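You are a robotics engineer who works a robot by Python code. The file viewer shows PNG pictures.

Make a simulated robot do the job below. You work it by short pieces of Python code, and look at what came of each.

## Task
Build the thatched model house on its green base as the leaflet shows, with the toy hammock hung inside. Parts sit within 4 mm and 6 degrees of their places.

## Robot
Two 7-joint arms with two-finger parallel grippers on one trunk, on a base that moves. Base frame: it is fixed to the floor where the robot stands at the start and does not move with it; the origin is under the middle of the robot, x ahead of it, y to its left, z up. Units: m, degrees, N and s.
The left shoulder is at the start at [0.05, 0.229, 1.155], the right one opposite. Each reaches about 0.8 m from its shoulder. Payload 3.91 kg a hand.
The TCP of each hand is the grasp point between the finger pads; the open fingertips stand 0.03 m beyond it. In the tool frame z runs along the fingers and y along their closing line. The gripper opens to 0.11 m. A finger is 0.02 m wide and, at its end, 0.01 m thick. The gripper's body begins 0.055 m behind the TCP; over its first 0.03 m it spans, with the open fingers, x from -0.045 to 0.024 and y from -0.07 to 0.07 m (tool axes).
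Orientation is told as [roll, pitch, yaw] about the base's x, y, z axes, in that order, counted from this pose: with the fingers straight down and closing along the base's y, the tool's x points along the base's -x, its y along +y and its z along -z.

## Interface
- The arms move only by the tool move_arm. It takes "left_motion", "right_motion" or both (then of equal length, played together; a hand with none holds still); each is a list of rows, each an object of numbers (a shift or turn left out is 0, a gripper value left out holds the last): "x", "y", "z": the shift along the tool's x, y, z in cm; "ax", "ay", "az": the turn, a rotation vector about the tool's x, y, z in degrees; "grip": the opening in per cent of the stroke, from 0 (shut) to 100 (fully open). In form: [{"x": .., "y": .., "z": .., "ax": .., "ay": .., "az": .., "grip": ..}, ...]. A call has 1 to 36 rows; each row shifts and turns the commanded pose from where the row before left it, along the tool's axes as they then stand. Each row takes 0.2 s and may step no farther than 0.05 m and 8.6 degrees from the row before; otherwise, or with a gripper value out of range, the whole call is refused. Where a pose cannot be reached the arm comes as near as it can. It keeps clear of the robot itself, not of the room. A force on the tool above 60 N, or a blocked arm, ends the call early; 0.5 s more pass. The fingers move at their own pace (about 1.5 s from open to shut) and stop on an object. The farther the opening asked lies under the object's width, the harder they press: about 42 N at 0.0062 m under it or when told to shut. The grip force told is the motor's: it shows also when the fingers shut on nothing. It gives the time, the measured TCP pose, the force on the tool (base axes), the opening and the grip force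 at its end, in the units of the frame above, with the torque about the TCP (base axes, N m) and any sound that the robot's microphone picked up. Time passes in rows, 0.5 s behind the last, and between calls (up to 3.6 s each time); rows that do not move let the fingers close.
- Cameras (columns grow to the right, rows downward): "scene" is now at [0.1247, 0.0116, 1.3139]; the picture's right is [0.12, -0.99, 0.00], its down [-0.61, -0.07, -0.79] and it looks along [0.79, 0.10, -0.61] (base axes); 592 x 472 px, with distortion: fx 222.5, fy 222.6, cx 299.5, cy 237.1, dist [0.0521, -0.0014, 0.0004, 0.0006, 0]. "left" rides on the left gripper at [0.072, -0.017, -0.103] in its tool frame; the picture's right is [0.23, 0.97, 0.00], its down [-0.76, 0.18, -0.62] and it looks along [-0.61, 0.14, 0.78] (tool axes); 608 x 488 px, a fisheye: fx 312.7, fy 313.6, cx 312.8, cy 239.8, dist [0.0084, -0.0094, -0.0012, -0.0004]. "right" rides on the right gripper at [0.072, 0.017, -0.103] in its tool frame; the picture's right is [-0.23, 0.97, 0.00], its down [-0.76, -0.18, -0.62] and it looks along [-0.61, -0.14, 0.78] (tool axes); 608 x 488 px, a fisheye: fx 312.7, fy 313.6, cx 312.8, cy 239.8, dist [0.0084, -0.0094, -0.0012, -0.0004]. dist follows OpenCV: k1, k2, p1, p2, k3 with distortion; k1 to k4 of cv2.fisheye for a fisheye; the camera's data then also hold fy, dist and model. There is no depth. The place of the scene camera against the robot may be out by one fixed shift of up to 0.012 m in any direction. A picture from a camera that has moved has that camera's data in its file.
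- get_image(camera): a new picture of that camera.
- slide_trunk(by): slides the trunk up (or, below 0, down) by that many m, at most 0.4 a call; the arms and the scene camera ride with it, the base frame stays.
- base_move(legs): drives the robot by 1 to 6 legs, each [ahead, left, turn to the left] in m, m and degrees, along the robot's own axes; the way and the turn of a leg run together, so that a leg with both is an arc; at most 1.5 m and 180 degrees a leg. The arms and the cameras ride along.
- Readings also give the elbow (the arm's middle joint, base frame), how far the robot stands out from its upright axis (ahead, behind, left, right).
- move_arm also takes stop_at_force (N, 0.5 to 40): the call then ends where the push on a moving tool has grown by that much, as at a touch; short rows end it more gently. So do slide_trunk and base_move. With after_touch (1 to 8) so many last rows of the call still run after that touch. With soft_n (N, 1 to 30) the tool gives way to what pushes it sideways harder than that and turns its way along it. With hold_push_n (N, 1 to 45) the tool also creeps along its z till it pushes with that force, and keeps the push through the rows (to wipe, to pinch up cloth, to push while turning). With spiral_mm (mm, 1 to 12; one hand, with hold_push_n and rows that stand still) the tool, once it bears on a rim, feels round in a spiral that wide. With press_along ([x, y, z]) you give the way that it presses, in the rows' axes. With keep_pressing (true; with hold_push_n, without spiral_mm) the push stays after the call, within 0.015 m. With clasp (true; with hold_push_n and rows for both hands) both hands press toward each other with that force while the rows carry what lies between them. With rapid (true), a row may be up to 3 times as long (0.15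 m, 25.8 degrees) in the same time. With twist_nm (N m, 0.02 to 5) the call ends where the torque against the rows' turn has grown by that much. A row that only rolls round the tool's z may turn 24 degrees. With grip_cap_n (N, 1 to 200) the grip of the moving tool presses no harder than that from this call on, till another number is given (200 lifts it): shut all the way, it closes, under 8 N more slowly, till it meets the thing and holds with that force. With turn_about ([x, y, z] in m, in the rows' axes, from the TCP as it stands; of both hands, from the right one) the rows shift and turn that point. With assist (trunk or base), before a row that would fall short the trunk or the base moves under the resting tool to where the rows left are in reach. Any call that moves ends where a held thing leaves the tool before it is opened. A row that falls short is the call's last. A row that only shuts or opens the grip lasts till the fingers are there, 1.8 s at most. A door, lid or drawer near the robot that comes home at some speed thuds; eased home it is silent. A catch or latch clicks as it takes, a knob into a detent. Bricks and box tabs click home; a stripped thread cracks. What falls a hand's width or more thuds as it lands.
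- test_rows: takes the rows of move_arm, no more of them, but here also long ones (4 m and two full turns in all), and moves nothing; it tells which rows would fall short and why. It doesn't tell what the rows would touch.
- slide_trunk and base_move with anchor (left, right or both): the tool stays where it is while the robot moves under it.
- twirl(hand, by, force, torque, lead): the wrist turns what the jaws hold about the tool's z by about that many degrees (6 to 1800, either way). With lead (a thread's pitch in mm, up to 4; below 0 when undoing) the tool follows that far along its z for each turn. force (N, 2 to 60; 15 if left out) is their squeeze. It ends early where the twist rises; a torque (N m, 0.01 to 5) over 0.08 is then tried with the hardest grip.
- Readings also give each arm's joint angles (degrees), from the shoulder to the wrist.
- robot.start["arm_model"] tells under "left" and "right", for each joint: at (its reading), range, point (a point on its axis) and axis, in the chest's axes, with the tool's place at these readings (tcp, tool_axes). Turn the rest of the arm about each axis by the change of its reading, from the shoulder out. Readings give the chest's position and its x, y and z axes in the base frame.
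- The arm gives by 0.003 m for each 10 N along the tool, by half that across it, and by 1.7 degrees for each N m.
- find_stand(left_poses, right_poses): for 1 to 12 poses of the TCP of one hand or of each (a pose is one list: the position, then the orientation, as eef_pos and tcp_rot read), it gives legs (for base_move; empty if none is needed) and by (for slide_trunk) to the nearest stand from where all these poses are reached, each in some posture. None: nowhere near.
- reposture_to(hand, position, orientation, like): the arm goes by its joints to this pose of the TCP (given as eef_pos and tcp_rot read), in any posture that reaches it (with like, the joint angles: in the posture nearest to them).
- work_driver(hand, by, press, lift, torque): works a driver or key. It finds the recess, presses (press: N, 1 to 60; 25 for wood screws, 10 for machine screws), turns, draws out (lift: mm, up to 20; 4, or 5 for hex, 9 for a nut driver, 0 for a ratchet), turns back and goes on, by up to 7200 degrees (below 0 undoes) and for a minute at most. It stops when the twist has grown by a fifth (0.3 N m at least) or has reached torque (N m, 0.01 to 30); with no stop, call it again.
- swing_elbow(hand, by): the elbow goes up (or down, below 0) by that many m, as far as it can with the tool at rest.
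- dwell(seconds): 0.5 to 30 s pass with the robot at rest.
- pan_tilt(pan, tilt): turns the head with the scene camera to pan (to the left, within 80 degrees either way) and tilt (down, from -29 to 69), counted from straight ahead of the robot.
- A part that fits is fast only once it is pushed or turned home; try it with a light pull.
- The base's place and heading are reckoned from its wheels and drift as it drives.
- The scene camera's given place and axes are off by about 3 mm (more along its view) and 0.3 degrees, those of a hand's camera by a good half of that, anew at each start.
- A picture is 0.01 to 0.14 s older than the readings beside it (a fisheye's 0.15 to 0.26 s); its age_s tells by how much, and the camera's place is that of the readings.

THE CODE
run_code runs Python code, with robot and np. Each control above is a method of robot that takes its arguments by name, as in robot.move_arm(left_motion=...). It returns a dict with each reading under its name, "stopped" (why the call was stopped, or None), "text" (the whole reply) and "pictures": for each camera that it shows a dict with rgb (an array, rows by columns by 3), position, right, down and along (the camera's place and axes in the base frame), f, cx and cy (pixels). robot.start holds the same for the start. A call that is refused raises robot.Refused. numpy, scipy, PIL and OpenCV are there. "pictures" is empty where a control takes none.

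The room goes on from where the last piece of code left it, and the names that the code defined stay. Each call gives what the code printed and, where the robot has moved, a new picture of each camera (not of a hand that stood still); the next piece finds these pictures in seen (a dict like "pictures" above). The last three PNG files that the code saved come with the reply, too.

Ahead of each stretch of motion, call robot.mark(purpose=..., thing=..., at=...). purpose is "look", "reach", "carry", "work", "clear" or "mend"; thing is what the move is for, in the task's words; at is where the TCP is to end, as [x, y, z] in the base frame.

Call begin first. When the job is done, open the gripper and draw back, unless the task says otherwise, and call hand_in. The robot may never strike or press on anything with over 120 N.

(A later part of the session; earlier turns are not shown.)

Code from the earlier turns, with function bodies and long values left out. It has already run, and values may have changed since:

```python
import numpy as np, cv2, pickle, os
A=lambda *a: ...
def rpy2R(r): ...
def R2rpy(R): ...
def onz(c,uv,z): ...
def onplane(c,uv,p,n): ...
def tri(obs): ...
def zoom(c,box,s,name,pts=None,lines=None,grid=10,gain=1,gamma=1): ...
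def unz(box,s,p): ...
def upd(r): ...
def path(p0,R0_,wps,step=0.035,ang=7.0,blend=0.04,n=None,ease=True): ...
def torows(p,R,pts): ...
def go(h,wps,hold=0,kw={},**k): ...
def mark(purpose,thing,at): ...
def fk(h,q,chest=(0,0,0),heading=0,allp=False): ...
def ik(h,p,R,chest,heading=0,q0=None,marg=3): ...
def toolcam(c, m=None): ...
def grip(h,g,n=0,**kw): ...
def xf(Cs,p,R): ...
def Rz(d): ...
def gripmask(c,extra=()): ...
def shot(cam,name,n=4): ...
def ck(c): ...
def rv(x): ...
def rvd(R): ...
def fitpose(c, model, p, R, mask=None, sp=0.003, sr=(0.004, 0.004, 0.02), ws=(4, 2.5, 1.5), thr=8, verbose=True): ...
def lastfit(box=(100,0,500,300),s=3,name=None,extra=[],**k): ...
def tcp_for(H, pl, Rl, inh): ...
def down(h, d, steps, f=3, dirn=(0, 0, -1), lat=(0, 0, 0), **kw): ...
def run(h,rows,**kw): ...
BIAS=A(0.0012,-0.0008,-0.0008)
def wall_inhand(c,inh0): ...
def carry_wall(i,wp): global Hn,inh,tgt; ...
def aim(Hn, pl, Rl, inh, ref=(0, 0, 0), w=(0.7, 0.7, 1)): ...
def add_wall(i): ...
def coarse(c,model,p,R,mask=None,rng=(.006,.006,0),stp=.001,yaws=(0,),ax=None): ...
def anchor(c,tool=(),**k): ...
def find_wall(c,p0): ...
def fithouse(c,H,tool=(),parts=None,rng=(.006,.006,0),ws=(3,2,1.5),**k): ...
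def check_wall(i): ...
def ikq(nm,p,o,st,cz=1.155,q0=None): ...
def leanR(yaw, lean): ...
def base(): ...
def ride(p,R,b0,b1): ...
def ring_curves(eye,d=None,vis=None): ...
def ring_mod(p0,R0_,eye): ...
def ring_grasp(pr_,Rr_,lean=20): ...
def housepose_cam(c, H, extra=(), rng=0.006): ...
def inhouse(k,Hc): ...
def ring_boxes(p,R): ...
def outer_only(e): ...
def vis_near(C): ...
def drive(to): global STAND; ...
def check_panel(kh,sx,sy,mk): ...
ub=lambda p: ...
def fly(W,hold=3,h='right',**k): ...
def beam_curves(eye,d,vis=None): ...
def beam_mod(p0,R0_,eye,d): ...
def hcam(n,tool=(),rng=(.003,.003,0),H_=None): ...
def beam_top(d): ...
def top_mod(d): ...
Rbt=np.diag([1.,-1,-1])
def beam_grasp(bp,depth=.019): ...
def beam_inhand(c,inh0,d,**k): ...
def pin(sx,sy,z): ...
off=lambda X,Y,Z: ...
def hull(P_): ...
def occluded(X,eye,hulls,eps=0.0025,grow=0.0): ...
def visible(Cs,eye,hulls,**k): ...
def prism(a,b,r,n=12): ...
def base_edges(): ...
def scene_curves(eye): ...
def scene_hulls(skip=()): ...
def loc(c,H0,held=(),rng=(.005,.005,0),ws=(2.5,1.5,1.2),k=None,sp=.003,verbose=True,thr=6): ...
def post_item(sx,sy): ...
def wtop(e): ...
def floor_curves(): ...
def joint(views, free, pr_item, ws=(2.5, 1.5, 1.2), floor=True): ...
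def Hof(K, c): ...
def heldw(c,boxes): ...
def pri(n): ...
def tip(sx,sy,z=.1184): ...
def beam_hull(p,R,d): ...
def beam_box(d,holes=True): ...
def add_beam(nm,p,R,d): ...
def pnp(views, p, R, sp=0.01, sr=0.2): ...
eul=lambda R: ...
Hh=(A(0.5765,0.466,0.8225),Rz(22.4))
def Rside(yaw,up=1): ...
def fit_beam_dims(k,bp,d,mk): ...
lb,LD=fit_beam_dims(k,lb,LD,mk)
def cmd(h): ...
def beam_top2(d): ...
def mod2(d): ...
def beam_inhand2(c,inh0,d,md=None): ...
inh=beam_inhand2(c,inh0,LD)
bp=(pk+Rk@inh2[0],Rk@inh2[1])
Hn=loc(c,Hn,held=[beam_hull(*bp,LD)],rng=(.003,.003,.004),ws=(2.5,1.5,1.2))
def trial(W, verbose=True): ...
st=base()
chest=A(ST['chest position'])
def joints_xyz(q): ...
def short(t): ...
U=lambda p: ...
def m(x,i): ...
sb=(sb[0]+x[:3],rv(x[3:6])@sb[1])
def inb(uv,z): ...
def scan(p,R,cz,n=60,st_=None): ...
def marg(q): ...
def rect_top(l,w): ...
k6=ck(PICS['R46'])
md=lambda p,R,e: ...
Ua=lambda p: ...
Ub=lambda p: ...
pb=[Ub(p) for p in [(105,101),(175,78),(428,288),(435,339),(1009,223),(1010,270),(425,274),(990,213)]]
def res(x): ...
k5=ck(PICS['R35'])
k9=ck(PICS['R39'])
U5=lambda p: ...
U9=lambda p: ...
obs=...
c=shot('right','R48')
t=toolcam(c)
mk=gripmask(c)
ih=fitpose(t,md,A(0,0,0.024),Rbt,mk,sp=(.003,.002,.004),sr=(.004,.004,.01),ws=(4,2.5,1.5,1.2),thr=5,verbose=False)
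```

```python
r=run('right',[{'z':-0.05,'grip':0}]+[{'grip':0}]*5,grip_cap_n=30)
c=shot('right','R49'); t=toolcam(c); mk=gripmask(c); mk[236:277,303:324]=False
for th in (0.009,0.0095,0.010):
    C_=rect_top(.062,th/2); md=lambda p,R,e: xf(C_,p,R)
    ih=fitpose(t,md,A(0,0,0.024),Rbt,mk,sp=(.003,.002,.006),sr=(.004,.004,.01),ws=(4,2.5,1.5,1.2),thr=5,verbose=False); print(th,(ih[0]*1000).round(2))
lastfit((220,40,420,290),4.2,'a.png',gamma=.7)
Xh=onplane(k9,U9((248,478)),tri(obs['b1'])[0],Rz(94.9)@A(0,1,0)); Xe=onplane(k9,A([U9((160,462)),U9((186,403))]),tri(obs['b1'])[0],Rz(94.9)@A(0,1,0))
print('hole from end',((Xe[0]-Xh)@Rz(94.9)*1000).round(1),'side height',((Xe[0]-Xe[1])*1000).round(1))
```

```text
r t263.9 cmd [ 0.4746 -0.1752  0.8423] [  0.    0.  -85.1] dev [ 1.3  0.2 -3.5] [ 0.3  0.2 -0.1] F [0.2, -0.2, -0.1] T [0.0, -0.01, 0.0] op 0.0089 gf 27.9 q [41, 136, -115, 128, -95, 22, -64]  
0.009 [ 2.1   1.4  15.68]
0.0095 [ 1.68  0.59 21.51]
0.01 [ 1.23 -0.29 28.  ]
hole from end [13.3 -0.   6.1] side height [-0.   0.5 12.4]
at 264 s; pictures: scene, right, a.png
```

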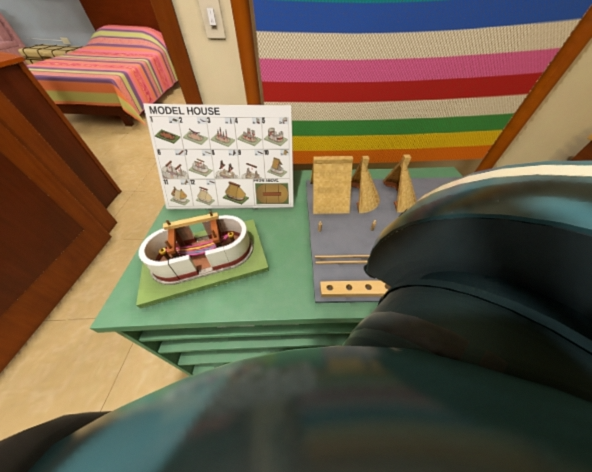

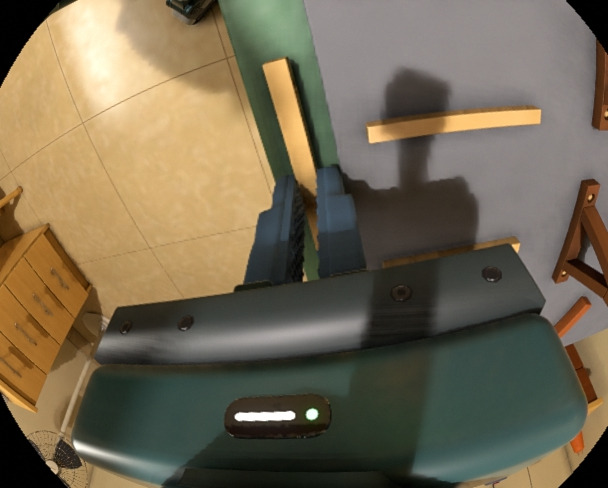

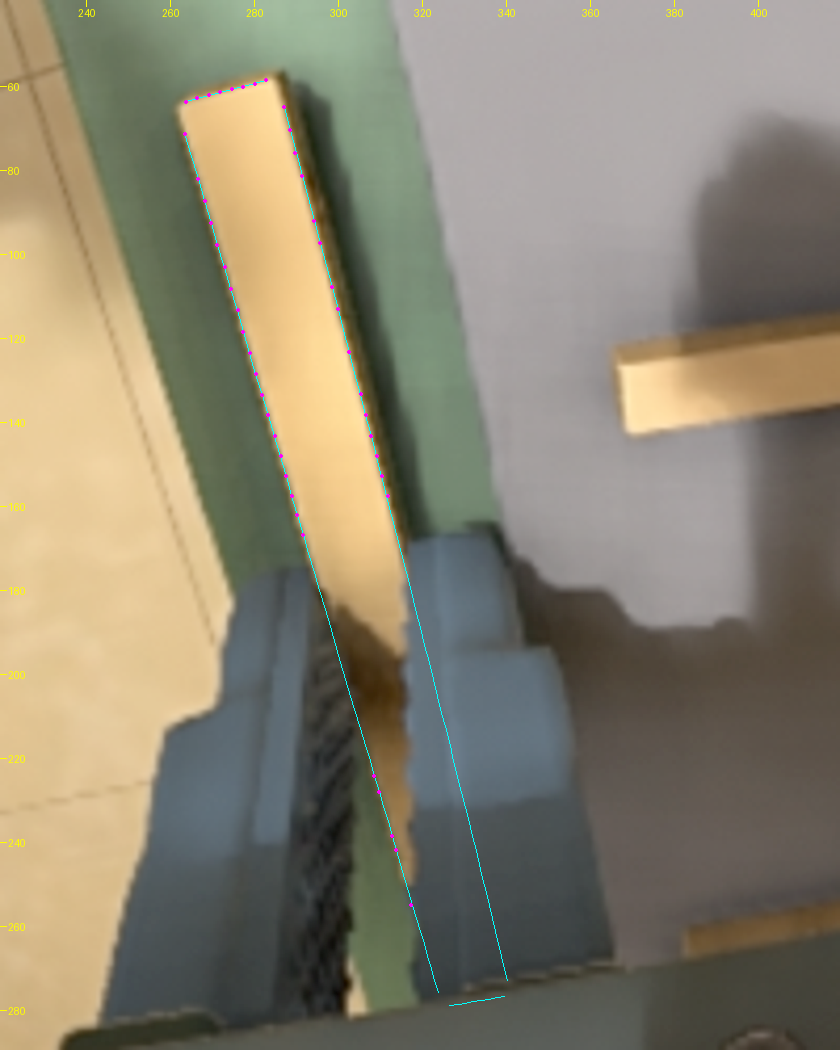

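```python
pk,Rk=cmd('right')
ps=sb[0]+sb[1]@A(0.0546,-0.060,0); ps[2]=pk[2]+0.015
mark('carry','long beam',ps)
r=fly([(pk+A(0.0,0.0,0.036),Rk),(ps+A(0,0,.021),Rk),(ps+A(0,0,.012),Rk)],hold=3,step=0.025,blend=0.012)
c=shot('right','R50'); t=toolcam(c); mk=gripmask(c); mk[236:277,303:324]=False
ih=fitpose(t,md,A(0,0,0.027),Rbt,mk,sp=(.003,.002,.006),sr=(.004,.004,.01),ws=(4,2.5,1.5,1.2),thr=5,verbose=False); print((ih[0]*1000).round(2))
lastfit((200,30,460,300),3.8,'a.png')
```

```text
r t265.9 cmd [ 0.5297 -0.1157  0.8693] [  0.    0.  -85.1] dev [ 1.1 -1.2 -2.6] [ 0.3  0.2 -0.1] F [0.5, 1.1, 0.3] T [-0.01, 0.0, 0.01] op 0.0089 gf 28.0 q [31, 132, -94, 131, -89, 28, -53]  
[ 1.14 -0.4  28.61]
at 266 s; pictures: scene, right, a.png
```

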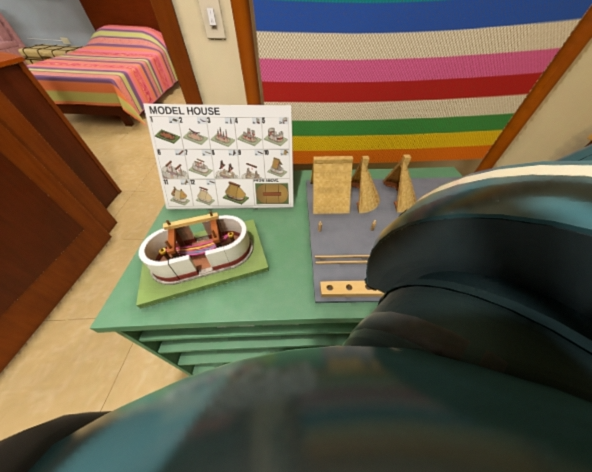

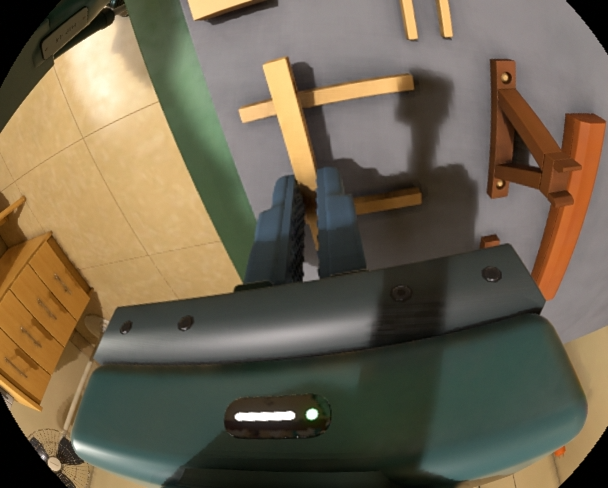

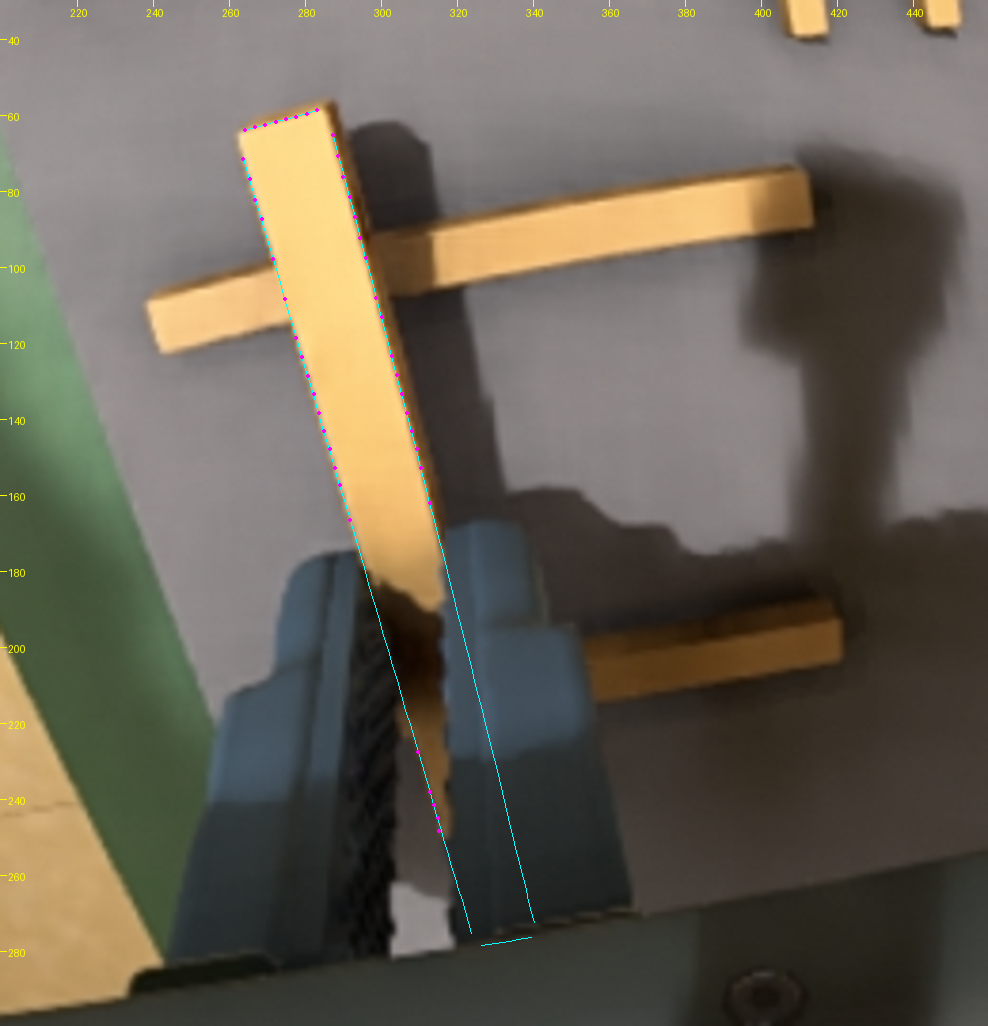

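```python
z0=cmd('right')[0][2]
r=down('right',None,[3,3,2,2,2,2,2,2,2],f=3); assert r['stopped']
pk,Rk=cmd('right'); print('went down',(z0-pk[2])*1000)
ex=Rk[:,1]*A(1,1,0); ez=A(0,0,1)
mark('work','long beam',pk+ex*0.020+ez*0.004)
r=grip('right',24,0)
op=r['right_opening']; g=(op-0.010)/2*1000; print('gap',g)
pts=[(pk+ex*(g+a)*1e-3+ez*b*1e-3,Rk,None) for a,b in[(-5.5,-2.2),(-2.5,-3.2),(-0.5,-2.4),(2,-0.2),(4.5,1.8),(7,3.2),(9.5,3.9),(12,4.2)]]
r=run('right',torows(pk,Rk,pts)+[{}]*2,stop_at_force=6)
c=shot('right','R51'); k=ck(c)
zoom(k,(200,30,460,300),3.8,'a.png',grid=20,gamma=.8)
```

```text
stop; left to go [ 0.   0.  -9.4]
r t267.6 cmd [ 0.5297 -0.1157  0.8587] [  0.    0.  -85.1] dev [ 2.  0. -3.] [ 0.3  0.2 -0.1] F [0.0, -0.2, -0.2] T [0.0, 0.04, -0.04] op 0.0089 gf 28.2 q [30, 130, -95, 130, -92, 27, -51] STOP stopped in row 6 (right hand): the force on the tool changed by as much as was asked; the commanded pose now l 
went down 10.639999999999983
r t268.2 cmd [ 0.5297 -0.1157  0.8587] [  0.    0.  -85.1] dev [ 2.  -0.1 -3. ] [ 0.3  0.2 -0.1] F [0.2, 0.5, -0.1] T [0.0, 0.0, -0.03] op 0.027 gf 0.1 q [30, 130, -95, 130, -92, 27, -51]  
gap 8.5
r t270.4 cmd [ 0.5501 -0.114   0.8629] [  0.    0.  -85.1] dev [ 0.9  1.  -3.4] [ 0.3  0.2 -0.1] F [0.2, -0.1, 0.4] T [0.01, -0.01, 0.01] op 0.027 gf 0.0 q [31, 129, -91, 127, -87, 30, -54]
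at 270 s; pictures: scene, right, a.png
```

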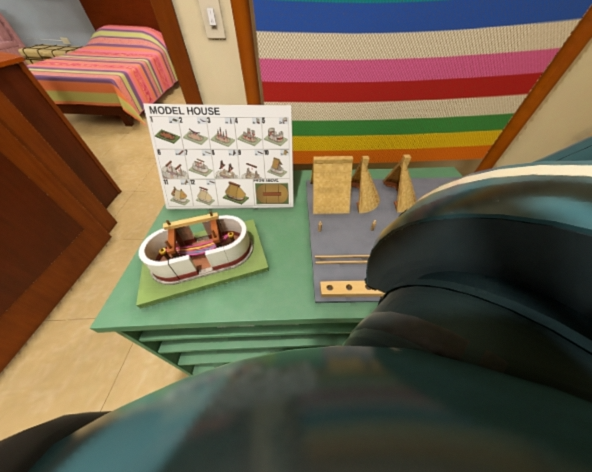

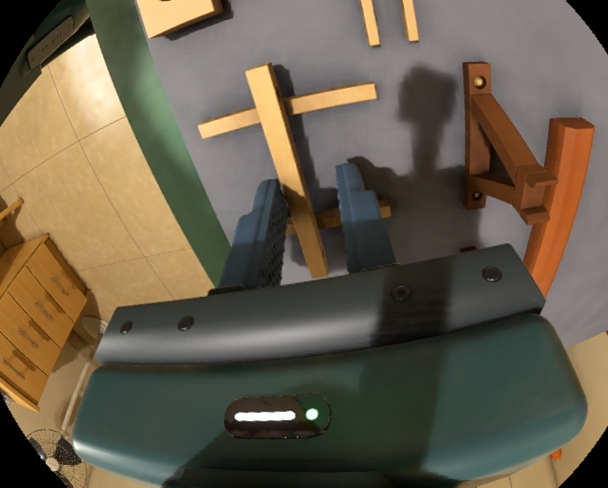

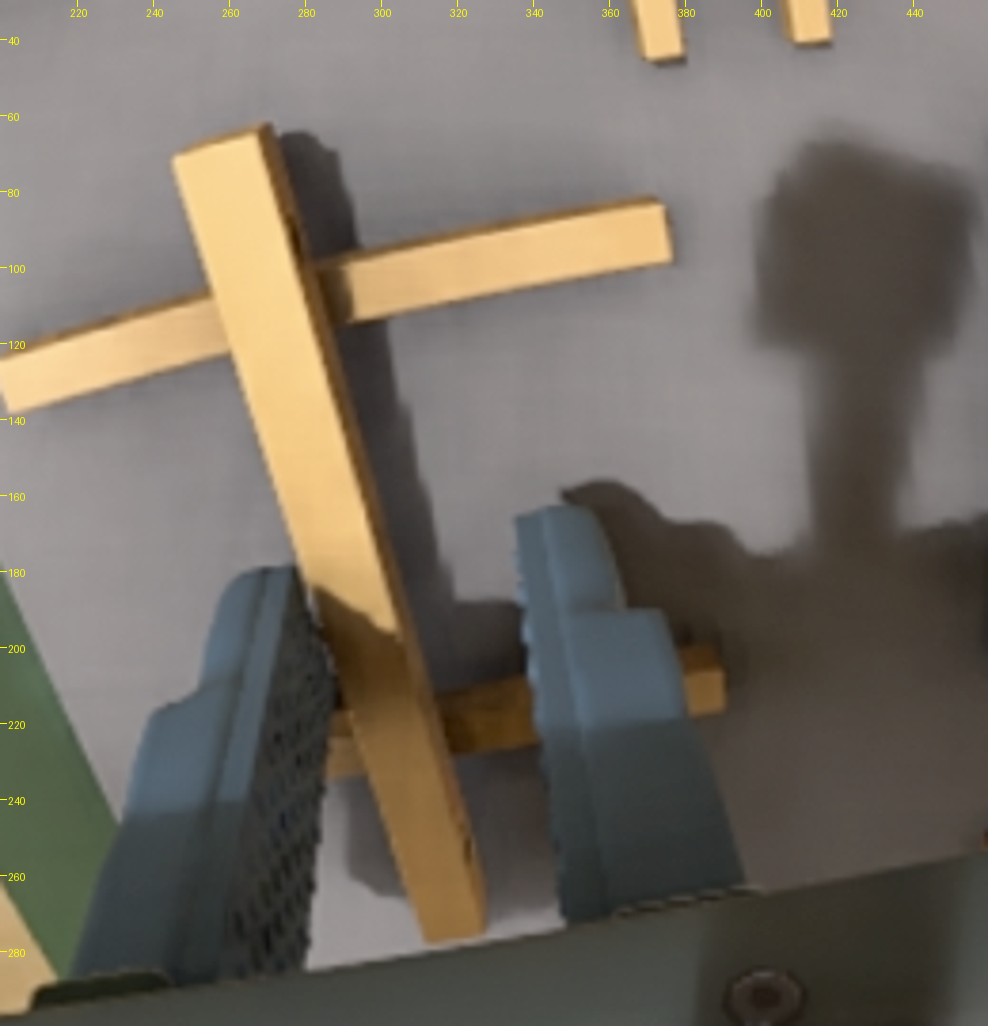

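```python
t=toolcam(c); mk=gripmask(c)
ih=fitpose(t,md,A(0.001,-0.0085,0.032),Rbt,mk,sp=(.003,.003,.006),sr=(.02,.004,.03),ws=(5,3,2,1.5,1.2),thr=5); print((ih[0]*1000).round(2),rvd(ih[1]@Rbt.T).round(1))
lastfit((220,40,400,290),4,'a.png')
pk,Rk=cmd('right')
# fingertip corners seen in two openings -> how far the tips reach in this camera's frame
for n,op,uvL,uvR in (('R42',0.0399,unz((180,30),4,(338,608)),unz((180,30),4,(674,533))),('R47',0.0261,unz((230,140),6,(287,230)),unz((230,140),6,(632,157))),('R49',0.0089,unz((220,40),4.2,(310,568)),unz((220,40),4.2,(408,537)))):
    for z in (0.030,0.034): a,b=onz(t,uvL,z),onz(t,uvR,z); print(n,z,(a*1000).round(1),(b*1000).round(1),'gap',((b-a)[1]*1000).round(1),op)
```

```text
efit n [74] med|r| [0.1] inl [74]
  shift mm [-0.76 -0.4  -0.13] turn [-0.01  0.    0.22] sd [0.12 0.2  1.01] [1.14 0.23 0.07]
[ 0.24 -8.9  31.87] [-0.   0.   0.2]
R42 0.03 [  9.3 -20.8  30. ] [ 9.7 20.5 30. ] gap 41.3 0.0399
R42 0.034 [  7.4 -21.9  34. ] [ 7.8 20.6 34. ] gap 42.5 0.0399
R47 0.03 [  9.6 -13.9  30. ] [ 9.5 14.2 30. ] gap 28.1 0.0261
R47 0.034 [  7.7 -14.8  34. ] [ 7.7 14.1 34. ] gap 28.9 0.0261
R49 0.03 [ 9.4 -6.  30. ] [10.6  5.7 30. ] gap 11.7 0.0089
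R49 0.034 [ 7.5 -6.7 34. ] [ 8.7  5.3 34. ] gap 12.0 0.0089
at 270 s; pictures: a.png
```

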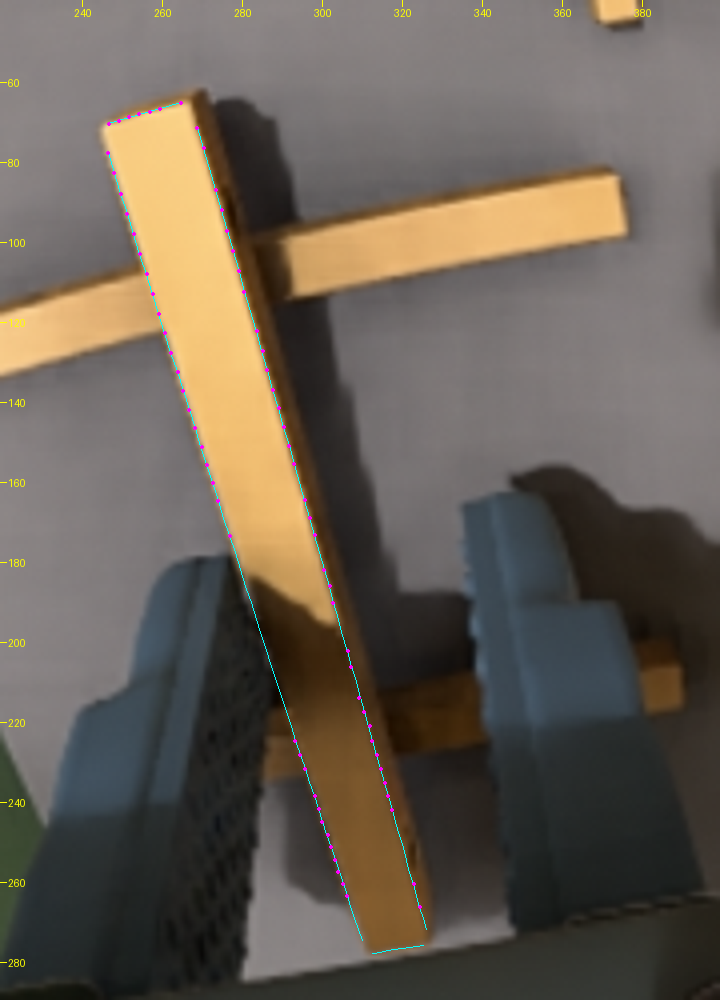

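```python
pk,Rk=cmd('right')
pg=pk+Rk@A(0,-0.0089,0.0049)
axl=Rk[:,0]; phi=52
piv_t=A(0,-0.005,0.027+0.014)          # lower edge of the beam on the near side, in the tool
piv=pg+Rk@piv_t
def rolled(a,lift=0,dx=0):
    Q=rv(axl*np.radians(-a))@Rk; return piv+A(dx,0,lift)-Q@piv_t,Q
pe,Re=rolled(phi); print(pe,Re[:,2])
Wr=[rolled(a,l_,dx) for a,l_,dx in[(2,.005,0),(8,.008,.001),(15,.009,.002),(22,.009,.003),(29,.009,.004),(36,.009,.005),(43,.009,.006),(49,.008,.007),(52,.007,.007)]]
tt=trial([(pg,Rk)]+Wr+[rolled(phi,-.003,.007)],False)['text']; print(tt); assert tt.startswith('every')
mark('mend','long beam',pg)
r=run('right',torows(pk,Rk,[(pk+Rk@A(0,-0.005,0.001),Rk,None),(pg,Rk,None)]))
r=grip('right',0,0,grip_cap_n=30); assert 0.006<r['right_opening']<0.012
mark('work','long beam',rolled(phi,0,.007)[0])
r=run('right',torows(*cmd('right'),[(p_,Q_,None) for p_,Q_ in Wr])+[{}]*2)
c=shot('right','R52'); t=toolcam(c); mk=gripmask(c); mk[236:277,303:324]=False
ih=fitpose(t,md,A(0,0,0.027),Rbt,mk,sp=(.003,.002,.006),sr=(.004,.004,.01),ws=(4,2.5,1.5,1.2),thr=5,verbose=False); print((ih[0]*1000).round(2)); print(ST['right_elbow'])
```

```text
[ 0.5072 -0.1176  0.8462] [ 0.7851  0.0673 -0.6157]
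every row is in reach
r t271.3 cmd [ 0.5413 -0.1147  0.858 ] [  0.    0.  -85.1] dev [ 1.8  0.5 -3.4] [ 0.3  0.2 -0.1] F [1.0, 0.4, -1.3] T [-0.01, 0.01, 0.01] op 0.027 gf 0.1 q [30, 129, -93, 128, -90, 28, -52]  
r t272.3 cmd [ 0.5413 -0.1147  0.858 ] [  0.    0.  -85.1] dev [ 1.7  0.3 -3.4] [ 0.3  0.2 -0.1] F [0.0, -0.2, -0.3] T [-0.01, 0.04, 0.02] op 0.0087 gf 27.3 q [30, 129, -93, 128, -90, 28, -52]  
r t275.8 cmd [ 0.5142 -0.1176  0.8532] [ 52.   -0.  -85.1] dev [ 1.6  0.2 -2.6] [ 0.4  0.  -0.1] F [-0.2, 0.3, 0.5] T [-0.01, 0.03, 0.01] op 0.0087 gf 27.7 q [-21, 104, -93, 136, -54, -89, -100]  
[ 0.23 -0.38 27.77]
[0.5414, -0.1536, 1.2101]
at 276 s; pictures: scene, right
```

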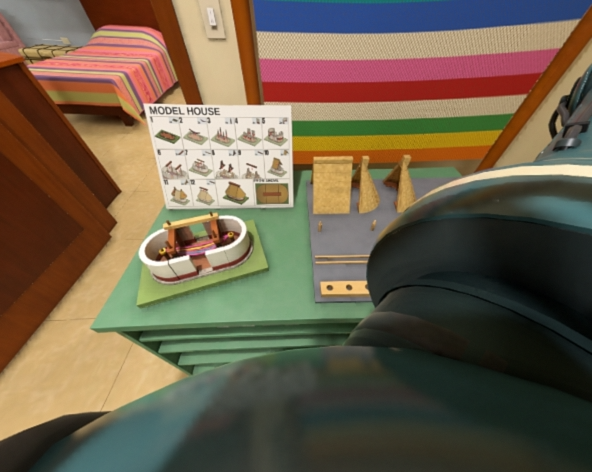

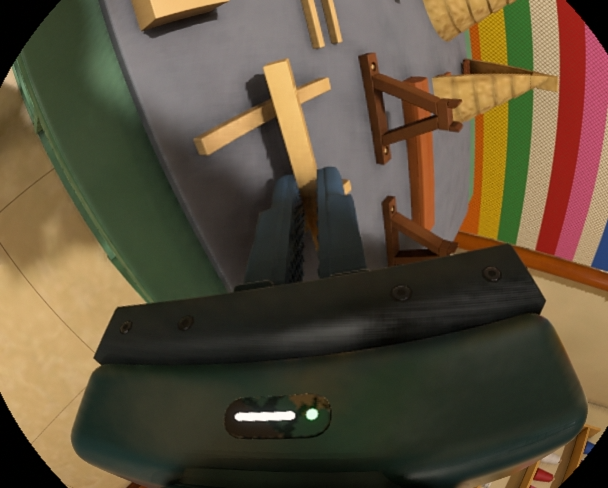

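```python
r=down('right',None,[2,2,1.5,1.5,1.5,1.5,1.5],f=3); assert r['stopped']
pk,Rk=cmd('right'); piv2=pk+Rk@(piv_t+A(0,0,0.0008)); print('edge',piv2,'was',piv)
r=grip('right',15,0)
Rv=rpy2R((0,0,-85.1))
def Rro(a): return rv(axl*np.radians(-a))@Rv
ctr=A(piv2[0],piv2[1],piv[2])-Rv[:,1]*0.007+A(0,0,0.010)   # top centre of the flat beam
tipv=A(0,0,0.033)
tips=[(pk+Rk@tipv-Rk[:,2]*0.006,52,15),(pk+Rk@tipv-Rk[:,2]*0.014,52,15),(pk+Rk@tipv-Rk[:,2]*0.021+A(0,0,.002),46,22)]
last=tips[-1][0]; end=ctr+A(0,0,0.016)
for f_,a in zip((.2,.4,.6,.75,.9,1),(38,30,22,14,6,0)): tips.append((last+(end-last)*f_,a,28))
pts=[(p_-Rro(a)@tipv,Rro(a),g) for p_,a,g in tips]
rows=torows(pk,Rk,pts); tt=robot.test_rows(right_motion=rows)['text']; print(tt); assert tt.startswith('every')
mark('reach','long beam',ctr+A(0,0,.022))
r=run('right',rows+[{}]*3)
c=shot('right','R53'); k=ck(c)
zoom(k,(200,30,460,300),3.8,'a.png',grid=20,gamma=.8)
```

```text
stop; left to go [ 0.   0.  -4.3]
r t277.5 cmd [ 0.5142 -0.1176  0.846 ] [ 52.   -0.  -85.1] dev [ 1.8 -1.1 -3. ] [ 0.4  0.  -0.1] F [0.7, 0.3, 0.9] T [-0.01, -0.04, 0.01] op 0.0087 gf 27.7 q [-21, 103, -93, 135, -54, -89, -101] STOP stopped in row 6 (right hand): the force on the tool changed by as much as was asked; the commanded pose now l 
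edge [ 0.5439 -0.1151  0.8163] was [ 0.5363 -0.1151  0.817 ]
r t278.0 cmd [ 0.5142 -0.1176  0.846 ] [ 52.   -0.  -85.1] dev [ 1.7 -1.1 -3. ] [ 0.4  0.  -0.1] F [-0.5, -0.8, 0.1] T [0.0, 0.05, 0.0] op 0.0169 gf 0.0 q [-21, 103, -93, 135, -54, -89, -101]  
every row is in reach
r t280.9 cmd [ 0.537  -0.1157  0.876 ] [  0.    0.  -85.1] dev [ 3.1 -0.3 -2.7] [0.1 0.4 0. ] F [0.1, 0.6, -0.1] T [0.0, 0.03, 0.0] op 0.0307 gf 0.0 q [-25, 139, -72, 130, -110, -13, -16]
at 281 s; pictures: scene, right, a.png
```

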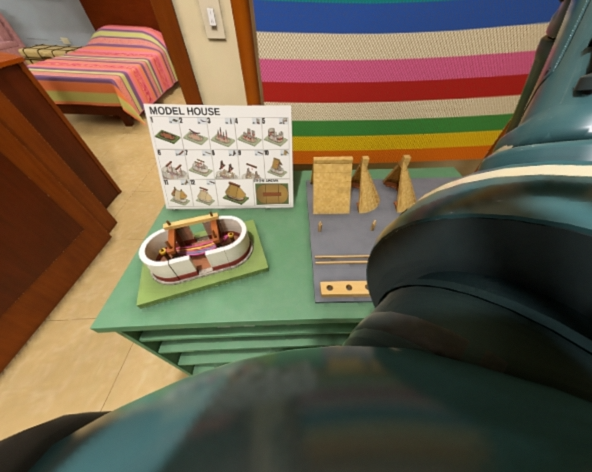

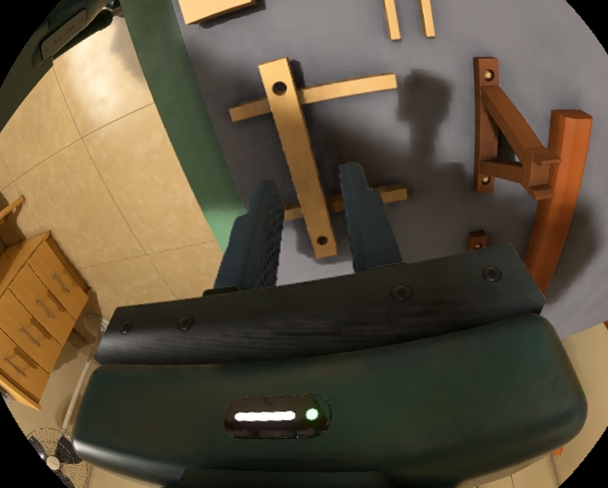

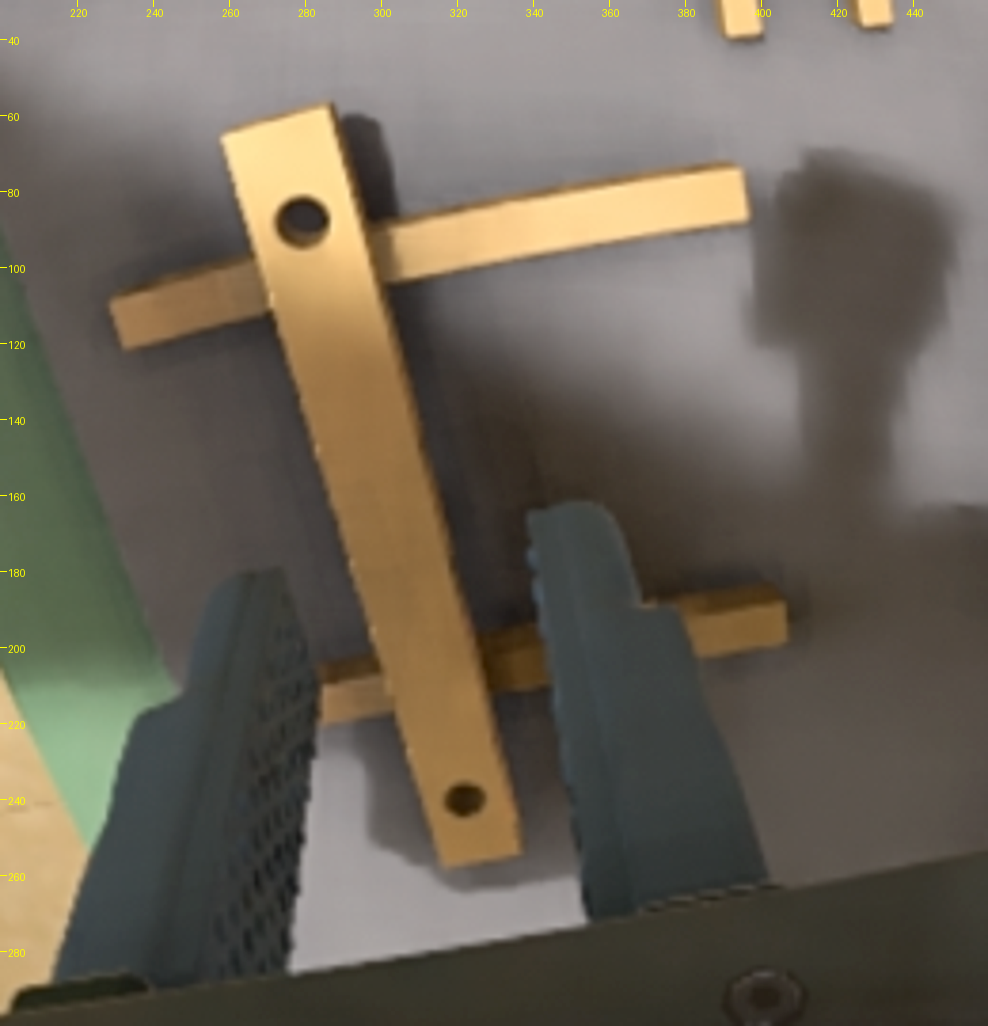

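```python
mk=gripmask(c); LD[2]=0.010
p0,Q0=coarse(k,mod2(LD),ctr,Rz(94.9),mk,rng=(.004,.004,.003),yaws=(-1,0,1))
lb=fitpose(k,mod2(LD),p0,Q0,mk,sp=.003,sr=(.005,.005,.03),ws=(3,2,1.5,1.2),thr=5); print(lb[0],eul(lb[1]),ctr)
pk,Rk=cmd('right')
Rg=rpy2R((0,0,eul(lb[1])[0]-180)); inh0=(A(0.003,0,0.021),Rbt); pg=lb[0]-Rg@inh0[0]
tgt=(tip(-1,1,.1)+tip(-1,-1,.1))/2; print(tgt,tip(-1,1),tip(-1,-1))
pt,Rt=tcp_for(Hh,(tgt[0],tgt[1],0.106+0.010+0.009),Rz(90),inh0); print(pt,R2rpy(Rt))
W=[(pg+A(0.015,0.03,.07),Rg),(A(0.59,0.07,0.965),rpy2R((0,0,-78))),(pt+A(0.005,-.04,.04),Rt),(pt+A(0,0,.025),Rt),(pt,Rt)]
print(trial([(pg,Rg)]+W+[(pt-A(0,0,.032),Rt)],False)['text']); print(ST['right_elbow'])
```

```text
coarse [-4. -1. -2.] 0 5.31
efit n [117] med|r| [0.11] inl [117]
  shift mm [-0.02  0.48  1.  ] turn [ 0.   -0.    0.04] sd [0.06 0.1  0.32] [0.23 0.28 0.06]
[ 0.5329 -0.1162  0.826 ] [94.9 -0.  -0. ] [ 0.537  -0.1157  0.827 ]
[-0.034   0.0001  0.0878] [-0.0343  0.048   0.1061] [-0.0336 -0.0477  0.1062]
[0.5462 0.4504 0.9685] [  0.    0.  -67.6]
right hand would fall short: row 3, 4, 5, 6, 7 (row 3: joint 2, 5 at its end (1 is at the shoulder); short by 0.164 m and 7.0 degrees; another posture of the arm reaches the last pose; with assist the robot looks for a place from which the rows are in reach)
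[0.5375, -0.0401, 1.3549]
at 281 s; pictures: scene
```

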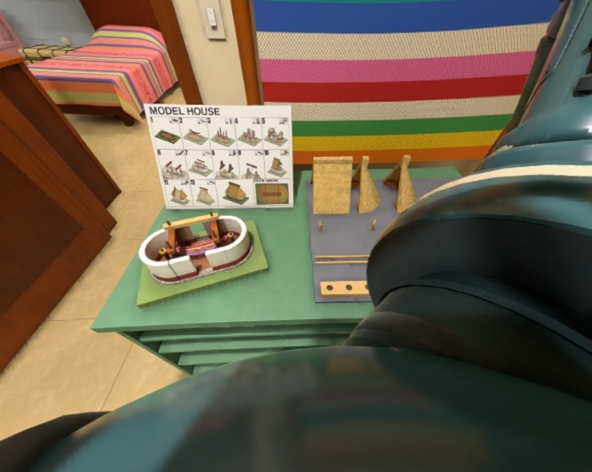

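```python
qn=A(ST['right_joint angles'])
for lift in (0.06,0.09):
  print(lift,trial([(pg,Rg),(pg+A(0.005,0,lift),Rg)],False)['text'][:120])
p1=pg+A(0.005,0,0.08); q1,e=ik('right',p1,Rg,chest,st[2],q0=qn); print(q1.round(),e)
for p2,R2,ql in ((pt+A(0,-.02,.06),Rt,[82,25,-76,75,-101,97,-22]),(A(0.60,0.2,1.0),rpy2R((0,0,-72)),[85,70,-85,115,-95,90,-40])):
    q2,e=ik('right',p2,R2,chest,st[2],q0=ql); print('to',q2.round(),e)
    for s in np.linspace(0,1,9):
        P_,Ro,pts_,_=fk('right',q1+(q2-q1)*s,chest,st[2],True); print('  ',P_.round(3),'tool z',Ro[:,2].round(2),'elbow',pts_[3].round(2))
```

```text
0.06 every row is in reach
0.09 right hand would fall short: row 2 (row 2: joint 2 at its end (1 is at the shoulder); short by 0.017 m and 0.0 degrees; 
[  -9.  144.  -81.  131. -161.  -14.   29.] 0.013313225075412162
to [ 85.  30. -72.  92. -94. 106.  -6.] 8.181229371571854e-06
   [ 0.54  -0.122  0.915] tool z [ 0.    0.02 -1.  ] elbow [ 0.48 -0.06  1.39]
   [ 0.592 -0.1    0.862] tool z [ 0.19  0.08 -0.98] elbow [ 0.49 -0.13  1.34]
   [ 0.636 -0.055  0.817] tool z [ 0.29  0.1  -0.95] elbow [ 0.5  -0.17  1.27]
   [0.667 0.014 0.786] tool z [ 0.32  0.11 -0.94] elbow [ 0.52 -0.18  1.2 ]
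   [0.684 0.105 0.778] tool z [ 0.28  0.13 -0.95] elbow [ 0.55 -0.15  1.13]
   [0.681 0.208 0.801] tool z [ 0.19  0.15 -0.97] elbow [ 0.58 -0.09  1.09]
   [0.656 0.307 0.856] tool z [ 0.09  0.15 -0.99] elbow [ 0.61 -0.02  1.08]
   [0.609 0.384 0.935] tool z [ 0.01  0.1  -0.99] elbow [0.62 0.07 1.1 ]
   [0.546 0.43  1.029] tool z [-0.  0. -1.] elbow [0.61 0.15 1.14]
to [ 89.  77. -82. 123. -87.  96. -17.] 3.938802748885968e-06
   [ 0.54  -0.122  0.915] tool z [ 0.    0.02 -1.  ] elbow [ 0.48 -0.06  1.39]
   [ 0.581 -0.103  0.888] tool z [ 0.19  0.06 -0.98] elbow [ 0.47 -0.12  1.36]
   [ 0.613 -0.076  0.867] tool z [ 0.3   0.07 -0.95] elbow [ 0.47 -0.16  1.32]
   [ 0.635 -0.037  0.852] tool z [ 0.33  0.06 -0.94] elbow [ 0.47 -0.19  1.28]
   [0.646 0.012 0.849] tool z [ 0.3   0.07 -0.95] elbow [ 0.48 -0.2   1.23]
   [0.648 0.069 0.862] tool z [ 0.22  0.08 -0.97] elbow [ 0.51 -0.19  1.19]
   [0.639 0.125 0.892] tool z [ 0.13  0.09 -0.99] elbow [ 0.53 -0.17  1.16]
   [0.622 0.171 0.94 ] tool z [ 0.04  0.07 -1.  ] elbow [ 0.56 -0.14  1.15]
   [0.6 0.2 1. ] tool z [ 0.  0. -1.] elbow [ 0.59 -0.1   1.16]
at 281 s; pictures: scene
```

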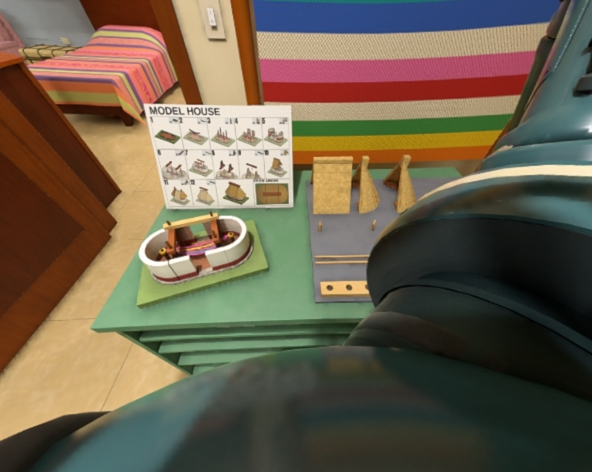

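```python
import itertools
okl=[]
for z1,x2,z2 in itertools.product((0.03,0.05),(0.50,0.53,0.56,0.59),(0.885,0.91)):
    W=[(pg,Rg),(pg+A(0,0,z1),Rg),(A(x2,0.0,z2),Rg),(A(max(x2,0.56),0.15,z2+0.02),rpy2R((0,0,-78))),(A(0.555,0.27,0.99),Rt),(pt+A(0,0,.025),Rt),(pt-A(0,0,.032),Rt)]
    t_=trial(W,False)['text']; print(z1,x2,z2,short(t_)[:90])
qn=A(ST['right_joint angles']); q2,e=ik('right',pk,Rk,chest,st[2],q0=[30,129,-93,128,-90,28,-52]); print(q2.round())
for s in np.linspace(0,1,7):
    P_,Ro,pts_,_=fk('right',qn+(q2-qn)*s,chest,st[2],True); print('  ',P_.round(3),'tool z',Ro[:,2].round(2),'elbow',pts_[3].round(2))
```

```text
0.03 0.5 0.885 row 3, 4 (row 3: joint 4 at its end (1 is at the shoulder); short by 0.028 m and 0.0 degre
0.03 0.5 0.91 row 3, 4 (row 3: joint 4 at its end (1 is at the shoulder); short by 0.038 m and 0.0 degre
0.03 0.53 0.885 row 6, 7 (row 6: joint 1, 2 at its end (1 is at the shoulder); short by 0.049 m and 0.0 de
0.03 0.53 0.91 row 3, 6, 7 (row 3: joint 2 at its end (1 is at the shoulder); short by 0.029 m and 0.0 de
0.03 0.56 0.885 row 4, 5, 6, 7 (row 4: joint 2 at its end (1 is at the shoulder); short by 0.148 m and 7.0
0.03 0.56 0.91 row 3, 4, 5, 6, 7 (row 3: joint 2 at its end (1 is at the shoulder); short by 0.035 m and 
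0.03 0.59 0.885 row 4, 5, 6, 7 (row 4: joint 2, 5 at its end (1 is at the shoulder); short by 0.148 m and 
0.03 0.59 0.91 row 3, 4, 5, 6, 7 (row 3: joint 2, 5 at its end (1 is at the shoulder); short by 0.034 m a
0.05 0.5 0.885 row 3, 4 (row 3: joint 4 at its end (1 is at the shoulder); short by 0.031 m and 0.0 degre
0.05 0.5 0.91 row 3, 4 (row 3: joint 2, 4 at its end (1 is at the shoulder); short by 0.04 m and 0.0 deg
0.05 0.53 0.885 row 6, 7 (row 6: joint 1, 2 at its end (1 is at the shoulder); short by 0.049 m and 0.0 de
0.05 0.53 0.91 row 3, 4, 5, 6, 7 (row 3: joint 2, 5 at its end (1 is at the shoulder); short by 0.031 m a
0.05 0.56 0.885 row 4, 5, 6, 7 (row 4: joint 2 at its end (1 is at the shoulder); short by 0.149 m and 7.0
0.05 0.56 0.91 row 3, 4, 5, 6, 7 (row 3: joint 2, 5 at its end (1 is at the shoulder); short by 0.04 m an
0.05 0.59 0.885 row 4, 5, 6, 7 (row 4: joint 2, 5 at its end (1 is at the shoulder); short by 0.148 m and 
0.05 0.59 0.91 row 3, 4, 5, 6, 7 (row 3: joint 2, 5 at its end (1 is at the shoulder); short by 0.044 m a
[ 31. 133. -92. 130. -86.  29. -56.]
   [ 0.54  -0.112  0.873] tool z [-0.  0. -1.] elbow [ 0.54 -0.04  1.35]
   [ 0.553 -0.122  0.88 ] tool z [ 0.06 -0.03 -1.  ] elbow [ 0.51 -0.06  1.36]
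   [ 0.559 -0.129  0.884] tool z [ 0.1  -0.06 -0.99] elbow [ 0.49 -0.09  1.37]
   [ 0.559 -0.134  0.885] tool z [ 0.11 -0.08 -0.99] elbow [ 0.47 -0.12  1.37]
   [ 0.554 -0.134  0.884] tool z [ 0.09 -0.07 -0.99] elbow [ 0.45 -0.14  1.36]
   [ 0.547 -0.128  0.88 ] tool z [ 0.05 -0.05 -1.  ] elbow [ 0.43 -0.17  1.35]
   [ 0.537 -0.116  0.876] tool z [ 0. -0. -1.] elbow [ 0.41 -0.19  1.33]
at 281 s; pictures: scene
```

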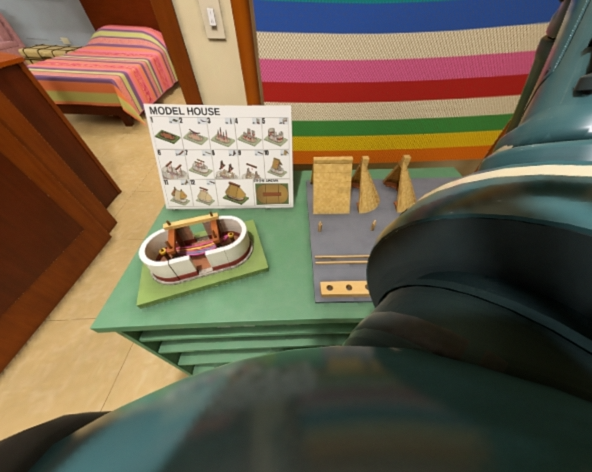

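```python
p1=pg+A(0,0,0.045); q1,e=ik('right',p1,Rg,chest,st[2],q0=qn); print(q1.round(),e)
for p2,ql in ((A(0.56,-0.05,0.925),[50,125,-90,135,-90,50,-50]),(A(0.565,0.0,0.94),[60,115,-90,138,-90,65,-45])):
    q2,e=ik('right',p2,Rg,chest,st[2],q0=ql); print('to',q2.round(),e)
    for s in np.linspace(0,1,7):
        P_,Ro,pts_,_=fk('right',q1+(q2-q1)*s,chest,st[2],True); ends=[P_+Ro@A(x,0,0.03) for x in(-.062,.062)]; print('  ',P_.round(3),'ends',ends[0].round(3),ends[1].round(3),'elbow',pts_[3].round(2))
```

```text
[ -25.  142.  -75.  131. -112.  -17.  -15.] 1.4040761156876549e-05
to [ 51. 132. -82. 135. -87.  56. -45.] 6.839323881580812e-05
   [ 0.533 -0.119  0.892] ends [ 0.538 -0.181  0.862] [ 0.528 -0.057  0.862] elbow [ 0.53 -0.02  1.37]
   [ 0.553 -0.119  0.894] ends [ 0.559 -0.182  0.867] [ 0.551 -0.058  0.861] elbow [ 0.5  -0.06  1.38]
   [ 0.565 -0.114  0.897] ends [ 0.571 -0.178  0.872] [ 0.566 -0.055  0.863] elbow [ 0.47 -0.1   1.38]
   [ 0.57  -0.105  0.901] ends [ 0.575 -0.169  0.877] [ 0.574 -0.046  0.866] elbow [ 0.44 -0.14  1.37]
   [ 0.57  -0.091  0.906] ends [ 0.574 -0.155  0.881] [ 0.573 -0.031  0.871] elbow [ 0.42 -0.18  1.34]
   [ 0.567 -0.072  0.913] ends [ 0.57  -0.135  0.886] [ 0.567 -0.011  0.881] elbow [ 0.4  -0.2   1.32]
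   [ 0.56  -0.05   0.925] ends [ 0.565 -0.112  0.895] [0.555 0.012 0.895] elbow [ 0.38 -0.23  1.28]
to [ 64. 123. -81. 138. -90.  71. -34.] 1.765703566839064e-06
   [ 0.533 -0.119  0.892] ends [ 0.538 -0.181  0.862] [ 0.528 -0.057  0.862] elbow [ 0.53 -0.02  1.37]
   [ 0.55  -0.112  0.889] ends [ 0.555 -0.175  0.861] [ 0.55  -0.051  0.856] elbow [ 0.5  -0.07  1.37]
   [ 0.561 -0.098  0.887] ends [ 0.563 -0.162  0.861] [ 0.565 -0.038  0.855] elbow [ 0.47 -0.12  1.37]
   [ 0.567 -0.078  0.89 ] ends [ 0.567 -0.141  0.863] [ 0.573 -0.017  0.858] elbow [ 0.44 -0.16  1.34]
   [ 0.569 -0.052  0.899] ends [ 0.569 -0.115  0.871] [0.574 0.009 0.867] elbow [ 0.42 -0.2   1.31]
   [ 0.568 -0.024  0.915] ends [ 0.57  -0.087  0.886] [0.569 0.037 0.885] elbow [ 0.41 -0.22  1.27]
   [0.565 0.    0.94 ] ends [ 0.57  -0.062  0.91 ] [0.56  0.062 0.91 ] elbow [ 0.41 -0.24  1.23]
at 281 s; pictures: none, as the robot has not moved
```

```python
mark('reach','long beam',pg)
pk,Rk=cmd('right')
pts=path(pk,Rk,[(pg+A(0,0,0.014),Rg,25),(pg,Rg)],step=0.008,blend=0.004)
r=run('right',torows(pk,Rk,pts),stop_at_force=4); assert not r['stopped']
r=grip('right',0,0,grip_cap_n=30); assert 0.011<r['right_opening']<0.016
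mark('carry','long beam',pt-A(0,0,0.031))
r=go('right',[(pg+A(0,0,0.048),Rg)],step=0.025)
p2=A(0.578,0.0,0.945); q2,e=ik('right',p2,Rg,chest,st[2],q0=[66,120,-83,136,-90,72,-34])
r=upd(robot.reposture_to(hand='right',position=[float(v) for v in p2],orientation=[float(v) for v in R2rpy(Rg)],like=[float(v) for v in q2])); print(r['stopped'],r['right_eef_pos'],r['right_tcp_rot'],r['right_joint angles'],r['right_opening'],r['time_s'])
CMD['right']=(p2,Rg); BIAS[:]=A(r['right_eef_pos'])-p2
assert not r['stopped']
r=fly([(A(0.585,0.13,0.985),rpy2R((0,0,-78))),(pt+A(0.005,-.04,.04),Rt),(pt+A(0,0,.025),Rt),(pt,Rt)],blend=0.04)
c=shot('right','R54'); k=ck(c); pk,Rk=cmd('right')
inh=beam_inhand2(c,inh0,LD)
lastfit((230,50,400,290),4,'b.png')
bp=(pk+Rk@inh[0],Rk@inh[1])
Hn=loc(c,Hh,held=[beam_hull(*bp,LD)],rng=(.006,.006,.006),ws=(3,2,1.5,1.2))
print('beam in house',(Hn[1].T@(bp[0]-Hn[0])*1000).round(1),eul(Hn[1].T@bp[1]))
lastfit((180,0,550,300),3.2,'a.png',extra=xf(beam_top2(LD),*bp))
```

```text
r t282.6 cmd [ 0.5332 -0.1192  0.847 ] [  0.    0.  -85.1] dev [ 0.1  0.5 -3.8] [0.1 0.4 0. ] F [-0.2, 1.0, -0.1] T [0.01, -0.01, -0.02] op 0.0276 gf 0.1 q [-14, 130, -75, 128, -107, -2, -24]  
r t283.8 cmd [ 0.5332 -0.1192  0.847 ] [  0.    0.  -85.1] dev [ 0.   1.7 -2.1] [0.1 0.4 0. ] F [0.0, 0.1, -0.2] T [0.02, -0.01, -0.02] op 0.013 gf 27.0 q [-14, 130, -75, 128, -107, -2, -24]  
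r t284.7 cmd [ 0.5332 -0.1192  0.895 ] [  0.    0.  -85.1] dev [ 2.4 -1.8 -5.2] [0.2 0.4 0. ] F [-0.8, 0.7, -0.1] T [-0.01, 0.01, 0.0] op 0.013 gf 27.1 q [-27, 143, -74, 131, -111, -18, -15]  
Traceback (most recent call last):
  File "code134", line 9, in <module>
    r=upd(robot.reposture_to(hand='right',position=[float(v) for v in p2],orientation=[float(v) for v in R2rpy(Rg)],like=[float(v) for v in q2])); print(r['stopped'],r['right_eef_pos'],r['right_tcp_rot'],r['right_joint angles'],r['right_opening'],r['time_s'])
          ~~~~~~~~~~~~~~~~~~^^^^^^^^^^^^^^^^^^^^^^^^^^^^^^^^^^^^^^^^^^^^^^^^^^^^^^^^^^^^^^^^^^^^^^^^^^^^^^^^^^^^^^^^^^^^^^^^^^^^^^^^^^^^^^^^^^^^
Refused: it found no way there; nothing moved
at 285 s; pictures: scene, right
```

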